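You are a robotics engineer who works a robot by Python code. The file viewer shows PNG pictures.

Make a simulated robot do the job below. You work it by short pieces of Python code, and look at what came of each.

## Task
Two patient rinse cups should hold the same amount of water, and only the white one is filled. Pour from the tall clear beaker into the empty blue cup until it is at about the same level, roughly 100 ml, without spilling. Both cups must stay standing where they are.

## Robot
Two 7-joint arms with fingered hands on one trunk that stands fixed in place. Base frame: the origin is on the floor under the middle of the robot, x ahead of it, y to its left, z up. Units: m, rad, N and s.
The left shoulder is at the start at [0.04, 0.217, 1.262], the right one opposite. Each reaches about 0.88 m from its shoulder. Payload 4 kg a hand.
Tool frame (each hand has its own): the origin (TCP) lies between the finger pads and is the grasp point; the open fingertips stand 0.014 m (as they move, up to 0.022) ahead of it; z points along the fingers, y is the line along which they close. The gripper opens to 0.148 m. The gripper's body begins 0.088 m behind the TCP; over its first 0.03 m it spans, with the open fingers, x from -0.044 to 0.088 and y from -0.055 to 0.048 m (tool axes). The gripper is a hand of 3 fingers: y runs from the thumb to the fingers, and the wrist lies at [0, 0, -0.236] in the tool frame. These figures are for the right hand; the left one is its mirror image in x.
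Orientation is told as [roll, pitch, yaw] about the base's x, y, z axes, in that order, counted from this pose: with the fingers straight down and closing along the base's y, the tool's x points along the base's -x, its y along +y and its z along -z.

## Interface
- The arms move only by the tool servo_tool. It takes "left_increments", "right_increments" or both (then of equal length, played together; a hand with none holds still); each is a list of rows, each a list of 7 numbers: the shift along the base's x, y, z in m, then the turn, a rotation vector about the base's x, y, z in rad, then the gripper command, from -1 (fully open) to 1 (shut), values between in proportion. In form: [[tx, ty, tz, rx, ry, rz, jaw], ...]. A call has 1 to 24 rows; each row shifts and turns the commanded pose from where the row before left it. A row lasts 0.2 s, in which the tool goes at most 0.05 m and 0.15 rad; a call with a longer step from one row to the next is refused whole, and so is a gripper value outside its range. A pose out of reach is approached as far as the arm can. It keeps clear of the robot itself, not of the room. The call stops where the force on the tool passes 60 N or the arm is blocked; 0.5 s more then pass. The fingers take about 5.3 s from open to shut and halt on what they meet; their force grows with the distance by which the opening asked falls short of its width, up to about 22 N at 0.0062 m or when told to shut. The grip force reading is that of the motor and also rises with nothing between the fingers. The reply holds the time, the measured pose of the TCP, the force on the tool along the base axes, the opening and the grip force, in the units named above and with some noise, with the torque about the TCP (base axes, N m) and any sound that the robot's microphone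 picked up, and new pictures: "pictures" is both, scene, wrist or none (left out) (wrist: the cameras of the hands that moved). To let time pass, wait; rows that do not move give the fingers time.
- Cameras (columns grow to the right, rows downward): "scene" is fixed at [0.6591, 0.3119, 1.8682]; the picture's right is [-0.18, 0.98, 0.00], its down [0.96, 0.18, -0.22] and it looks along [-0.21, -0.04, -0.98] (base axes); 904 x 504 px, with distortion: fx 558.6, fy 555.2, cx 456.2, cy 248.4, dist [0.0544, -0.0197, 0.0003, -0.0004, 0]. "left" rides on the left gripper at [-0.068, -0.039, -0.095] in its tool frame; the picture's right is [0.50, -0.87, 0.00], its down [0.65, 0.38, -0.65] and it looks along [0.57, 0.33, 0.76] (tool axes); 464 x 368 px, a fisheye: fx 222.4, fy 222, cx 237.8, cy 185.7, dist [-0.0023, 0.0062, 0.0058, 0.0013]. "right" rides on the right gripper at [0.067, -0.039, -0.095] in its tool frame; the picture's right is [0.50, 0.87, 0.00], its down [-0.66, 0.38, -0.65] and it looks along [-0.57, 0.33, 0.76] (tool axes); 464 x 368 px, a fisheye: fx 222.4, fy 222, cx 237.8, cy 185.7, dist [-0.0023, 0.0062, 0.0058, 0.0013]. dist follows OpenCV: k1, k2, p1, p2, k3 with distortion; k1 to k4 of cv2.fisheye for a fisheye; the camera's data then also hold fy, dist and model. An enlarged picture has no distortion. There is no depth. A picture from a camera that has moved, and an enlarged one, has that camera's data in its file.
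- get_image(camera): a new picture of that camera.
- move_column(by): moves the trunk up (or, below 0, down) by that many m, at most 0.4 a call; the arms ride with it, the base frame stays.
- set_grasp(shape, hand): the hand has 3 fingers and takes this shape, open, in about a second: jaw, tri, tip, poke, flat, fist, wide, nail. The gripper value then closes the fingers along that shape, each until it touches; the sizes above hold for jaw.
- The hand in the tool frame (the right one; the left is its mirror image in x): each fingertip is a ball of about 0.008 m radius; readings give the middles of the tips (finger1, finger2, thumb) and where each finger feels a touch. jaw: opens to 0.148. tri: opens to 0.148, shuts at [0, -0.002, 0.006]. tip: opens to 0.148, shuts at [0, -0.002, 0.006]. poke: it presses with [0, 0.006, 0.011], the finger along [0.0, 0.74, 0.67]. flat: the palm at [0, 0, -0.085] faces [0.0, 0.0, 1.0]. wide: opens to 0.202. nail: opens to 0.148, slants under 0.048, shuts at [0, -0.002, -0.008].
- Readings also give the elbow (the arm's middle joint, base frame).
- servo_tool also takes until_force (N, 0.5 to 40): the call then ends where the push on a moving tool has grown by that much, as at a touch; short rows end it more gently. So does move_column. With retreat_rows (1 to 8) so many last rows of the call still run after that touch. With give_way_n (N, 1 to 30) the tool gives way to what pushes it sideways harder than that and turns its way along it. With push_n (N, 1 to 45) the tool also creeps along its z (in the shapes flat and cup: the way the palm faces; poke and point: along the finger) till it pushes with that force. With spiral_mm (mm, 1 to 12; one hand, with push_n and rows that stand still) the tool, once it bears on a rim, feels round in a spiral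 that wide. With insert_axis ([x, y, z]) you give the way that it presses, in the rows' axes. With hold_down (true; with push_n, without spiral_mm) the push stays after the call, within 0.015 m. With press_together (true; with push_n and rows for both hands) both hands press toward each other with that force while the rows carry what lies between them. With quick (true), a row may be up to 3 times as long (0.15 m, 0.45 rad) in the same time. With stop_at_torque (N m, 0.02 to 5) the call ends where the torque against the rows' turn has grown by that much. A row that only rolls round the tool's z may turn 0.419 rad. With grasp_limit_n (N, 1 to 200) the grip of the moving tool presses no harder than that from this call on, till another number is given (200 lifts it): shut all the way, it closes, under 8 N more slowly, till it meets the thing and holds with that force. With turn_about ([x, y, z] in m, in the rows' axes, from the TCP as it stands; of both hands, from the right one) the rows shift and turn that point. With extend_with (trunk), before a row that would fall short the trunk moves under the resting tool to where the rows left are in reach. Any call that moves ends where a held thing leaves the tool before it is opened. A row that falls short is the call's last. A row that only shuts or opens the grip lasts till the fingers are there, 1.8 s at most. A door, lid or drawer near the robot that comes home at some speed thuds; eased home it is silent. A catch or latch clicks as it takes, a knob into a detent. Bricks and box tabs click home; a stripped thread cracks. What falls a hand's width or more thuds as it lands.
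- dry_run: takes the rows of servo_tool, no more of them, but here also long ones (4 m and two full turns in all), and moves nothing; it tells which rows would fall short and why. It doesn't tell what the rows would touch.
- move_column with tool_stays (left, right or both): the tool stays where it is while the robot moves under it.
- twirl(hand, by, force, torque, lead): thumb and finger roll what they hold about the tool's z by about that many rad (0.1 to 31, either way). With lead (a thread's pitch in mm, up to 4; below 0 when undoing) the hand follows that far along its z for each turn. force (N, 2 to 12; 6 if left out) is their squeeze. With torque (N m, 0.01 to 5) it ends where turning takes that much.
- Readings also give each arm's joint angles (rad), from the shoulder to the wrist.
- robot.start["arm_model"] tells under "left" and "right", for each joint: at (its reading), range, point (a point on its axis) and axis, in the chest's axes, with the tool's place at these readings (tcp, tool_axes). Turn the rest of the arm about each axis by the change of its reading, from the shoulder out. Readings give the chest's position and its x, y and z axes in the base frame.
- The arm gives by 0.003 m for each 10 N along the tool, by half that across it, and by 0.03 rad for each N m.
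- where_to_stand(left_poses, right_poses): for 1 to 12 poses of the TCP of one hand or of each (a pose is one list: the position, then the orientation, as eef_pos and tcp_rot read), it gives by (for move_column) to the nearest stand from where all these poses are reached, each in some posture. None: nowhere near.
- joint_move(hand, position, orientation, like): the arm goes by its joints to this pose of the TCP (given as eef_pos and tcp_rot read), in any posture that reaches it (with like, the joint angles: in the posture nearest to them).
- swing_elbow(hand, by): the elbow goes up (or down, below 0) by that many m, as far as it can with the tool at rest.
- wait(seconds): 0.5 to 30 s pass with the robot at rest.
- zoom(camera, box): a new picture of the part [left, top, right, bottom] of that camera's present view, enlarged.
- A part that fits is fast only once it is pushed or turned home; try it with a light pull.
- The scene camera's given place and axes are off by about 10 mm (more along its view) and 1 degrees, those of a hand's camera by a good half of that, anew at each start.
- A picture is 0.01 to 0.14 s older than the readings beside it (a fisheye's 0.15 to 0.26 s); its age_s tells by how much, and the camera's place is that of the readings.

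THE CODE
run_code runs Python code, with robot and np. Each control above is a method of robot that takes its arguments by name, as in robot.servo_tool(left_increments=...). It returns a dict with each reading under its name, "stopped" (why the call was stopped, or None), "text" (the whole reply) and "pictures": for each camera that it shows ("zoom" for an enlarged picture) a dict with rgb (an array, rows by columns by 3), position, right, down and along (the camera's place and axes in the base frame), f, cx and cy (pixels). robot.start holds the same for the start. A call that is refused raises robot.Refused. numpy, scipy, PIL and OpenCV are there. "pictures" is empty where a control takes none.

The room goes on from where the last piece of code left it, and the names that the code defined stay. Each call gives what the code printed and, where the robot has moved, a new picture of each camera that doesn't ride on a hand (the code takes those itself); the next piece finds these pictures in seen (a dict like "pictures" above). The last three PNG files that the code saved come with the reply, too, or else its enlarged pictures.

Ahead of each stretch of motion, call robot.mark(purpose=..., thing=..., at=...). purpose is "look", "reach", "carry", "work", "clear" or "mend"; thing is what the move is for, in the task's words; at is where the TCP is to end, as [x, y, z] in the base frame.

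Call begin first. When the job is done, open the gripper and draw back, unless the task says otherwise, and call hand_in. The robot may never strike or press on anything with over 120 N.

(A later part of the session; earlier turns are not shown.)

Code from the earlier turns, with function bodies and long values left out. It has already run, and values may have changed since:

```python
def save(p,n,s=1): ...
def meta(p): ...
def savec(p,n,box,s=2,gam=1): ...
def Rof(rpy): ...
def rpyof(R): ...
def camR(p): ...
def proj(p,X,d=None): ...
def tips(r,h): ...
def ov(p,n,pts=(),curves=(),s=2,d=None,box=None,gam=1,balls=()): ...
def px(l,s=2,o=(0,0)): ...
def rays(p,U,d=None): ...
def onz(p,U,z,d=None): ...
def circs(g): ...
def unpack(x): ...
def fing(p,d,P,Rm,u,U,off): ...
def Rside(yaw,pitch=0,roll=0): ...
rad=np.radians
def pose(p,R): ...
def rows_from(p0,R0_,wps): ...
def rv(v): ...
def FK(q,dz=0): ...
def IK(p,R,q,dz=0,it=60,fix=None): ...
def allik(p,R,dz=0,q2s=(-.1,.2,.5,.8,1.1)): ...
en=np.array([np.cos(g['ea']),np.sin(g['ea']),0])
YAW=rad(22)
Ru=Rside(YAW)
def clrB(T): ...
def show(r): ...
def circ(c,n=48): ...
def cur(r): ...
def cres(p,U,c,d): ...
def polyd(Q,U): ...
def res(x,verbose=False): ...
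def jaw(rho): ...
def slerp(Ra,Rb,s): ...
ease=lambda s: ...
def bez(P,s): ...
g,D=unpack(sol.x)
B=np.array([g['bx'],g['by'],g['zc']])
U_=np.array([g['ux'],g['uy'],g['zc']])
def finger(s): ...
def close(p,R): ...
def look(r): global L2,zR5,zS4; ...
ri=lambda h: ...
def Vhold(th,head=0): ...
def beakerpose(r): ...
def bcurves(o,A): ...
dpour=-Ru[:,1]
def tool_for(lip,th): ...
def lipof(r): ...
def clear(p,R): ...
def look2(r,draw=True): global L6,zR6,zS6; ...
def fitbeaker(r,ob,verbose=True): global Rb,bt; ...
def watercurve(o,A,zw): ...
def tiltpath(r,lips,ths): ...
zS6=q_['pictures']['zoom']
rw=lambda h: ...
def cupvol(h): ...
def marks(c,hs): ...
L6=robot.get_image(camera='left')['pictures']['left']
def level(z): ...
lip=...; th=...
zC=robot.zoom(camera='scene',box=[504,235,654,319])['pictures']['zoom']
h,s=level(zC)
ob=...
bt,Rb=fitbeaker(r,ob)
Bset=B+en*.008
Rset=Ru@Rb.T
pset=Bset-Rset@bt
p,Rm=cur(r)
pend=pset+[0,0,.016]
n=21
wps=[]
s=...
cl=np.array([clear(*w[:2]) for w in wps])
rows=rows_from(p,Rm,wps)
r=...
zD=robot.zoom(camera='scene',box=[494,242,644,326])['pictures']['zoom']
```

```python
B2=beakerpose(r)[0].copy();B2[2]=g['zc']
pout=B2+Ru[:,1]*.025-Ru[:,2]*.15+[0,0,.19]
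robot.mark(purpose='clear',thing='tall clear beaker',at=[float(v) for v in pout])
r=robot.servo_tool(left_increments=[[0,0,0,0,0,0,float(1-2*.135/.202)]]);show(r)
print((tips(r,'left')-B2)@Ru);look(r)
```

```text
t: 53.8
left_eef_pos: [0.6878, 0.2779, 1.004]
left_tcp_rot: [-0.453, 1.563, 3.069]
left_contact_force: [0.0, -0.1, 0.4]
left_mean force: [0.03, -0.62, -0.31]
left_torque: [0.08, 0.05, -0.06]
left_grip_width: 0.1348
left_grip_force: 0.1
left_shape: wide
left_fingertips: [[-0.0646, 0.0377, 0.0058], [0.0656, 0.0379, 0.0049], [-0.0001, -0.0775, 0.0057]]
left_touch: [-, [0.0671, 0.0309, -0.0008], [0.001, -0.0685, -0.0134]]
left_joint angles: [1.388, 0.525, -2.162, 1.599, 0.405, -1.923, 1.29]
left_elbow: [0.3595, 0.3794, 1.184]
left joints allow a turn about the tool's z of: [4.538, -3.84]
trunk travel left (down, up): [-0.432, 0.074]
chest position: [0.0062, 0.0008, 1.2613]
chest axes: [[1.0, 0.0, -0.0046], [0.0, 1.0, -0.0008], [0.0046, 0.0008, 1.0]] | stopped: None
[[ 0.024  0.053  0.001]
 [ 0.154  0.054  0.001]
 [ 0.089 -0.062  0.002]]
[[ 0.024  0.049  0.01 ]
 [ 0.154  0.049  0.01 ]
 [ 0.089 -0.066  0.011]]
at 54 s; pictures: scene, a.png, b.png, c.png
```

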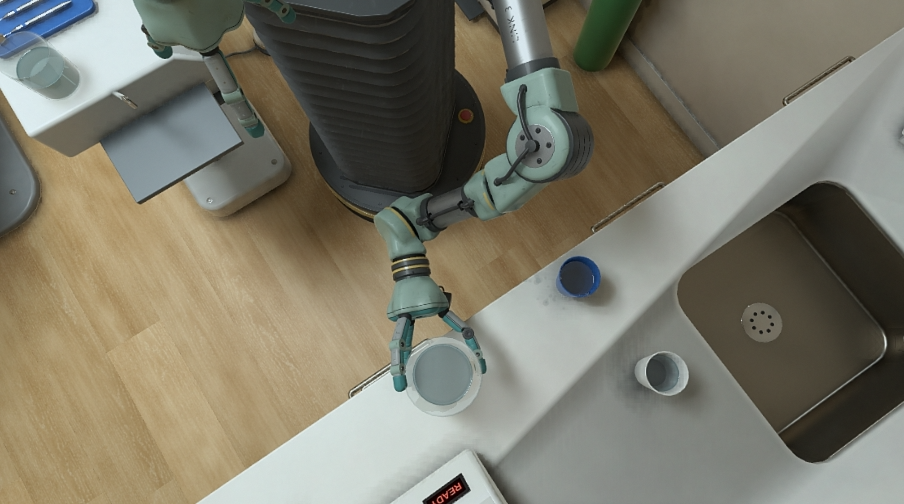

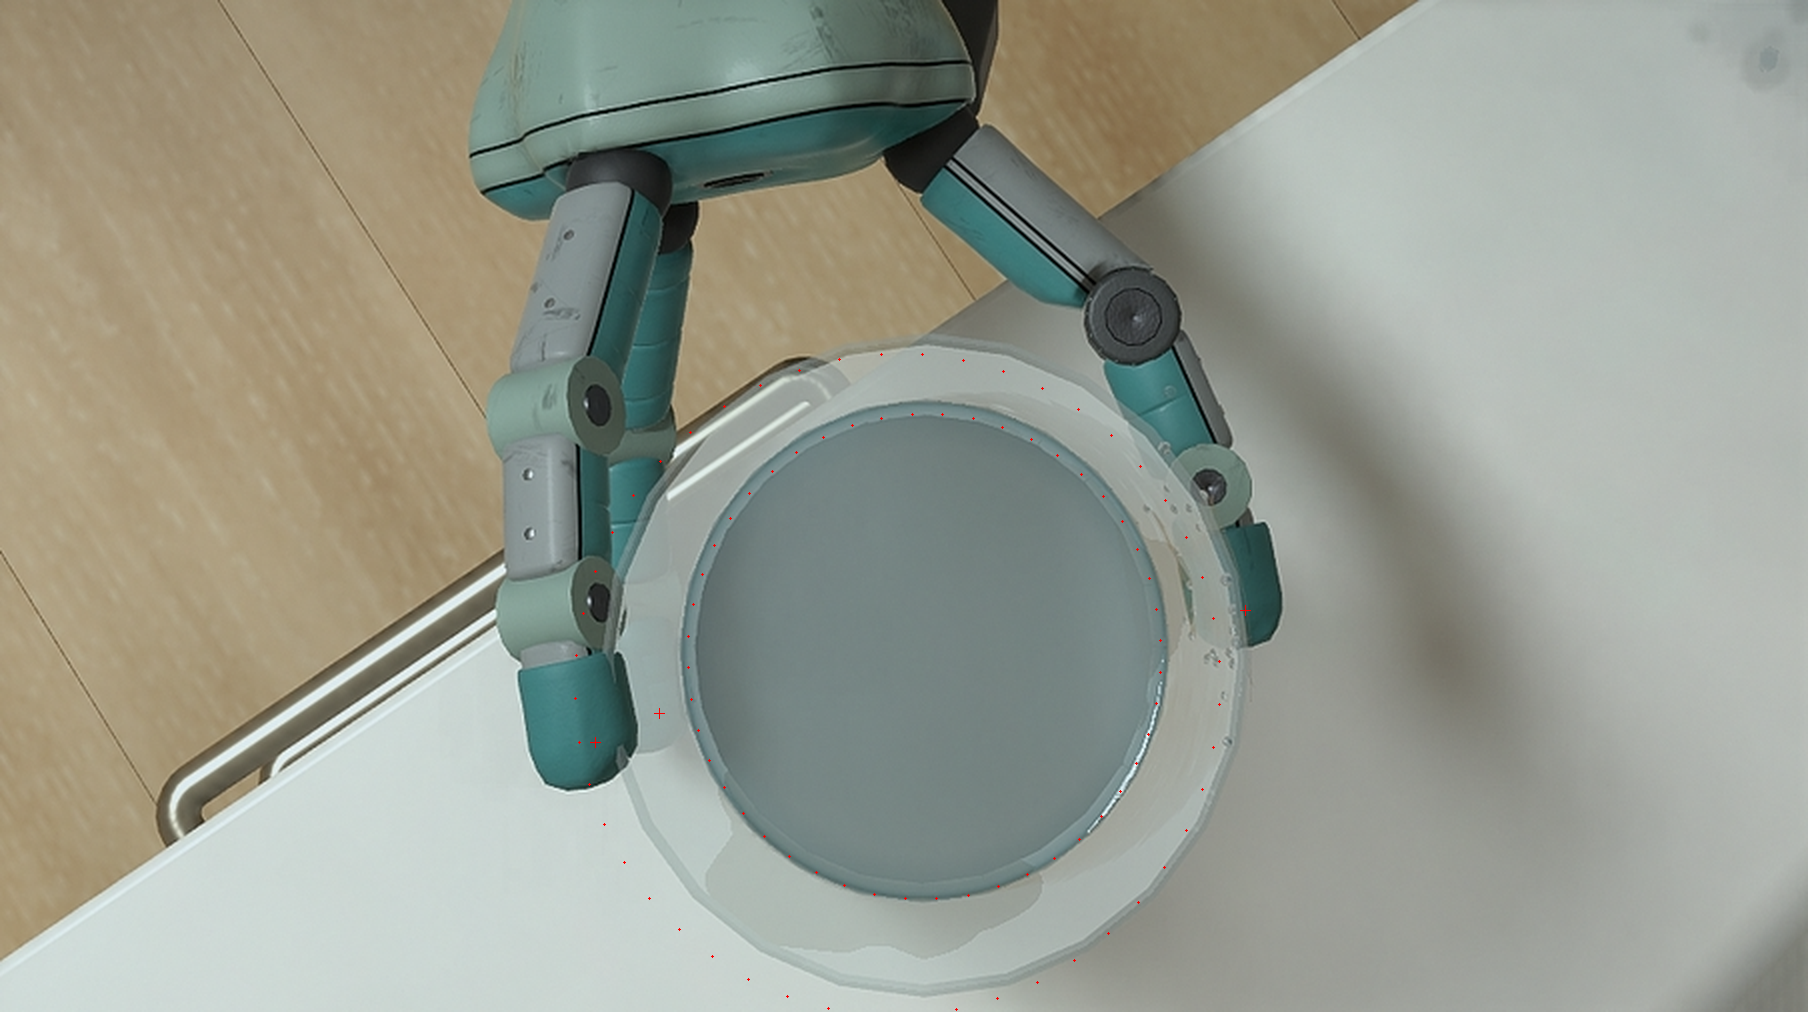

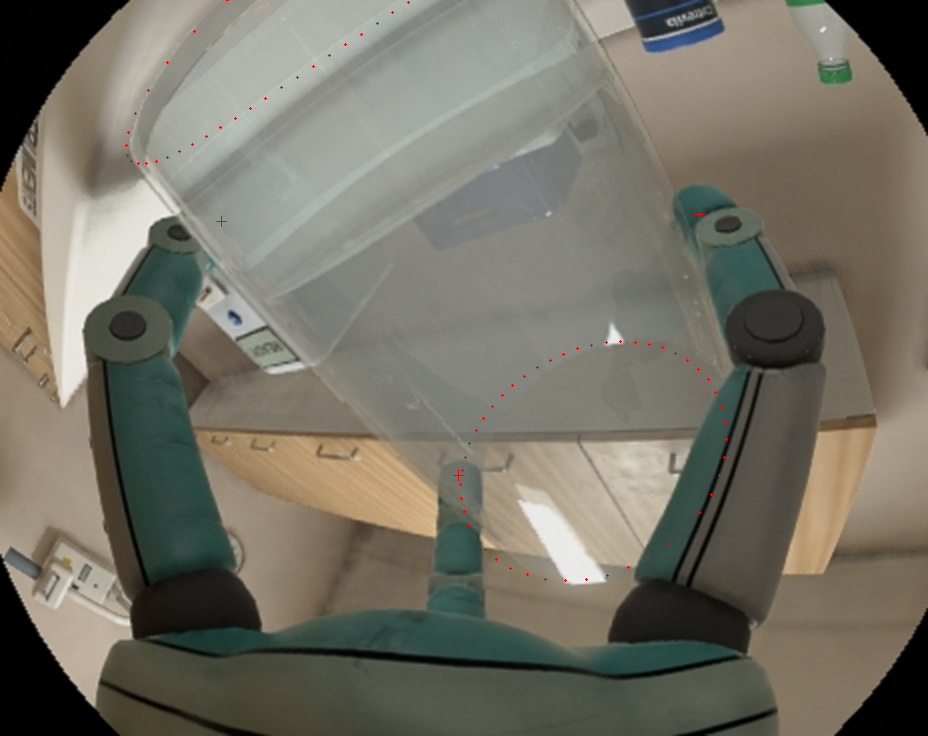

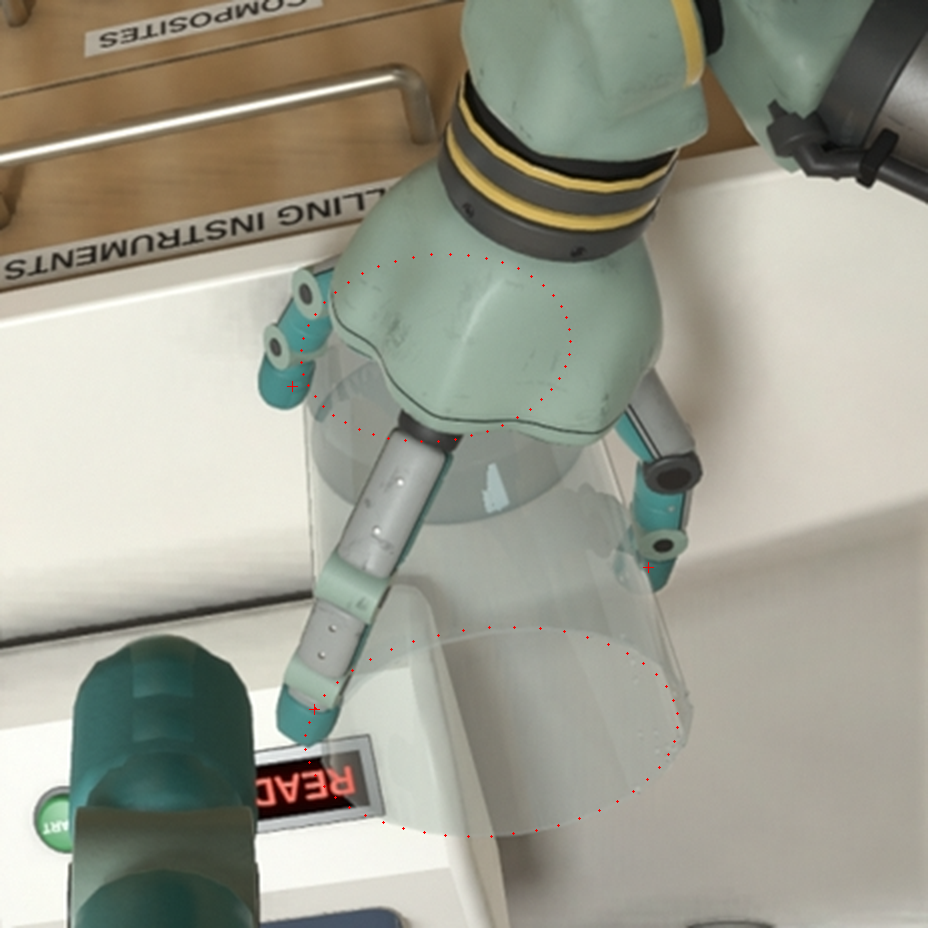

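```python
p,Rm=cur(r);wps=[]
rh=[.080,.084,.087,.090,.093,.096,.099];sh=[.001,.004,.007,.009,.010,.0105,.011];up=[0,.001,.004,.008,.012,.017,.023];bk=[0,0,.001,.002,.005,.011,.02]
for i in range(7):
    wps.append((p+Ru[:,1]*sh[i]+[0,0,up[i]]-Ru[:,2]*bk[i],slerp(Rm,Rside(YAW,0,rad(2)),min(1,(i+1)/3)),float(jaw(rh[i]))))
q0,Rq0=wps[-1][:2];fr=[.1,.24,.41,.59,.76,.89,.97,1]
for i,f in enumerate(fr): wps.append((q0+(pout-q0)*f,slerp(Rq0,Rside(rad(15),0,rad(2)),f),float(max(-1,jaw(.099+.0035*(i+1))))))
rows=rows_from(p,Rm,wps);t_=robot.dry_run(left_increments=rows)['text'];print(t_)
if 'every row is in reach' in t_:
    r=robot.servo_tool(left_increments=rows);show(r)
    CC=[circ(c,48) for k,c in circs(g).items() if k in('brim','urim','wrim')]
    zE=robot.zoom(camera='scene',box=[380,240,700,420])['pictures']['zoom'];ov(zE,'a.png',curves=CC,d=D['S'])
    zC=robot.zoom(camera='scene',box=[504,235,654,319])['pictures']['zoom'];h,s=level(zC);print(h,s,cupvol(h))
    zF=robot.zoom(camera='right',box=[220,165,360,265])['pictures']['zoom'];ov(zF,'b.png')
```

```text
every row is in reach
left fingertips at the last pose, as now bent (base frame): [[0.571, 0.181, 1.039], [0.571, 0.177, 1.17], [0.542, 0.29, 1.108]]
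t: 57.3
left_eef_pos: [0.5565, 0.2145, 1.1057]
left_tcp_rot: [-1.667, 1.543, 1.744]
left_contact_force: [-0.8, 0.3, -0.6]
left_torque: [0.0, -0.04, -0.02]
left_grip_width: 0.2019
left_grip_force: 0.0
left_shape: wide
left_fingertips: [[-0.0964, 0.0549, -0.0121], [0.0959, 0.0543, -0.0118], [-0.0009, -0.1091, -0.0139]]
left_joint angles: [1.321, 0.674, -1.883, 2.29, 0.646, -2.56, 1.229]
left_elbow: [0.3295, 0.4237, 1.1782]
left joints allow a turn about the tool's z of: [5.061, -3.84]
trunk travel left (down, up): [-0.432, 0.074]
chest position: [0.0056, 0.001, 1.2612]
chest axes: [[1.0, 0.0, -0.0041], [0.0, 1.0, -0.0009], [0.0041, 0.0009, 1.0]] | stopped: None
0.05399999999999999 0.0005346961754117935 101.22061276286148
at 57 s; pictures: scene, a.png, b.png
```

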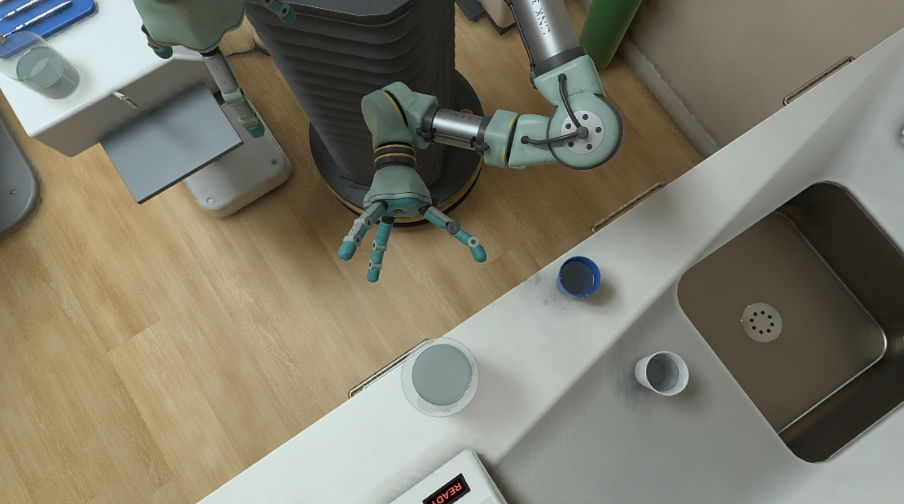

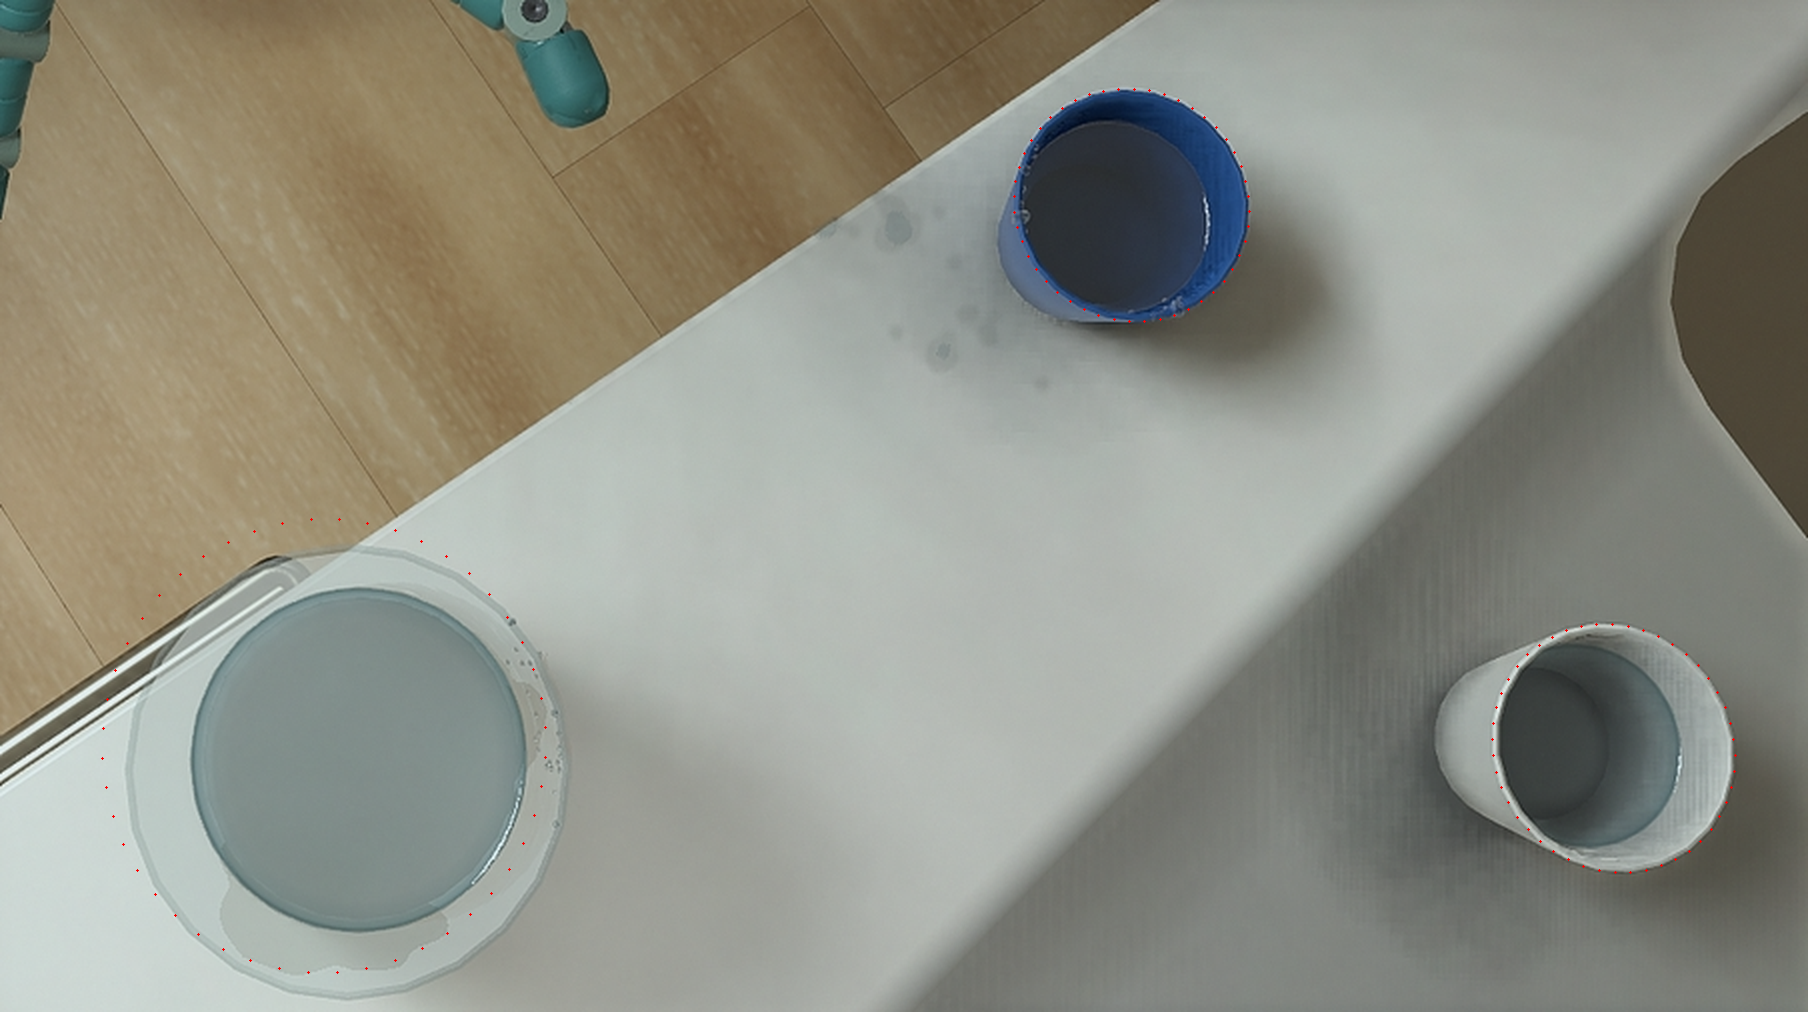

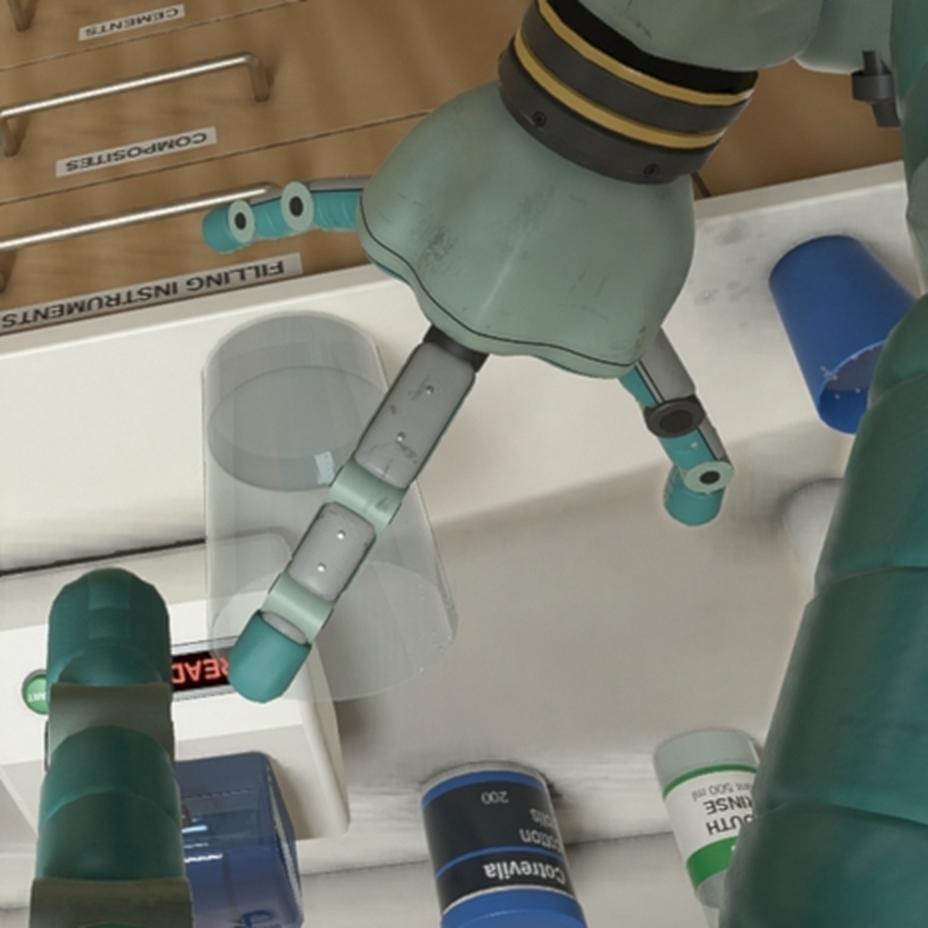

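Request:
hand_in()

```text
Handed in.
```

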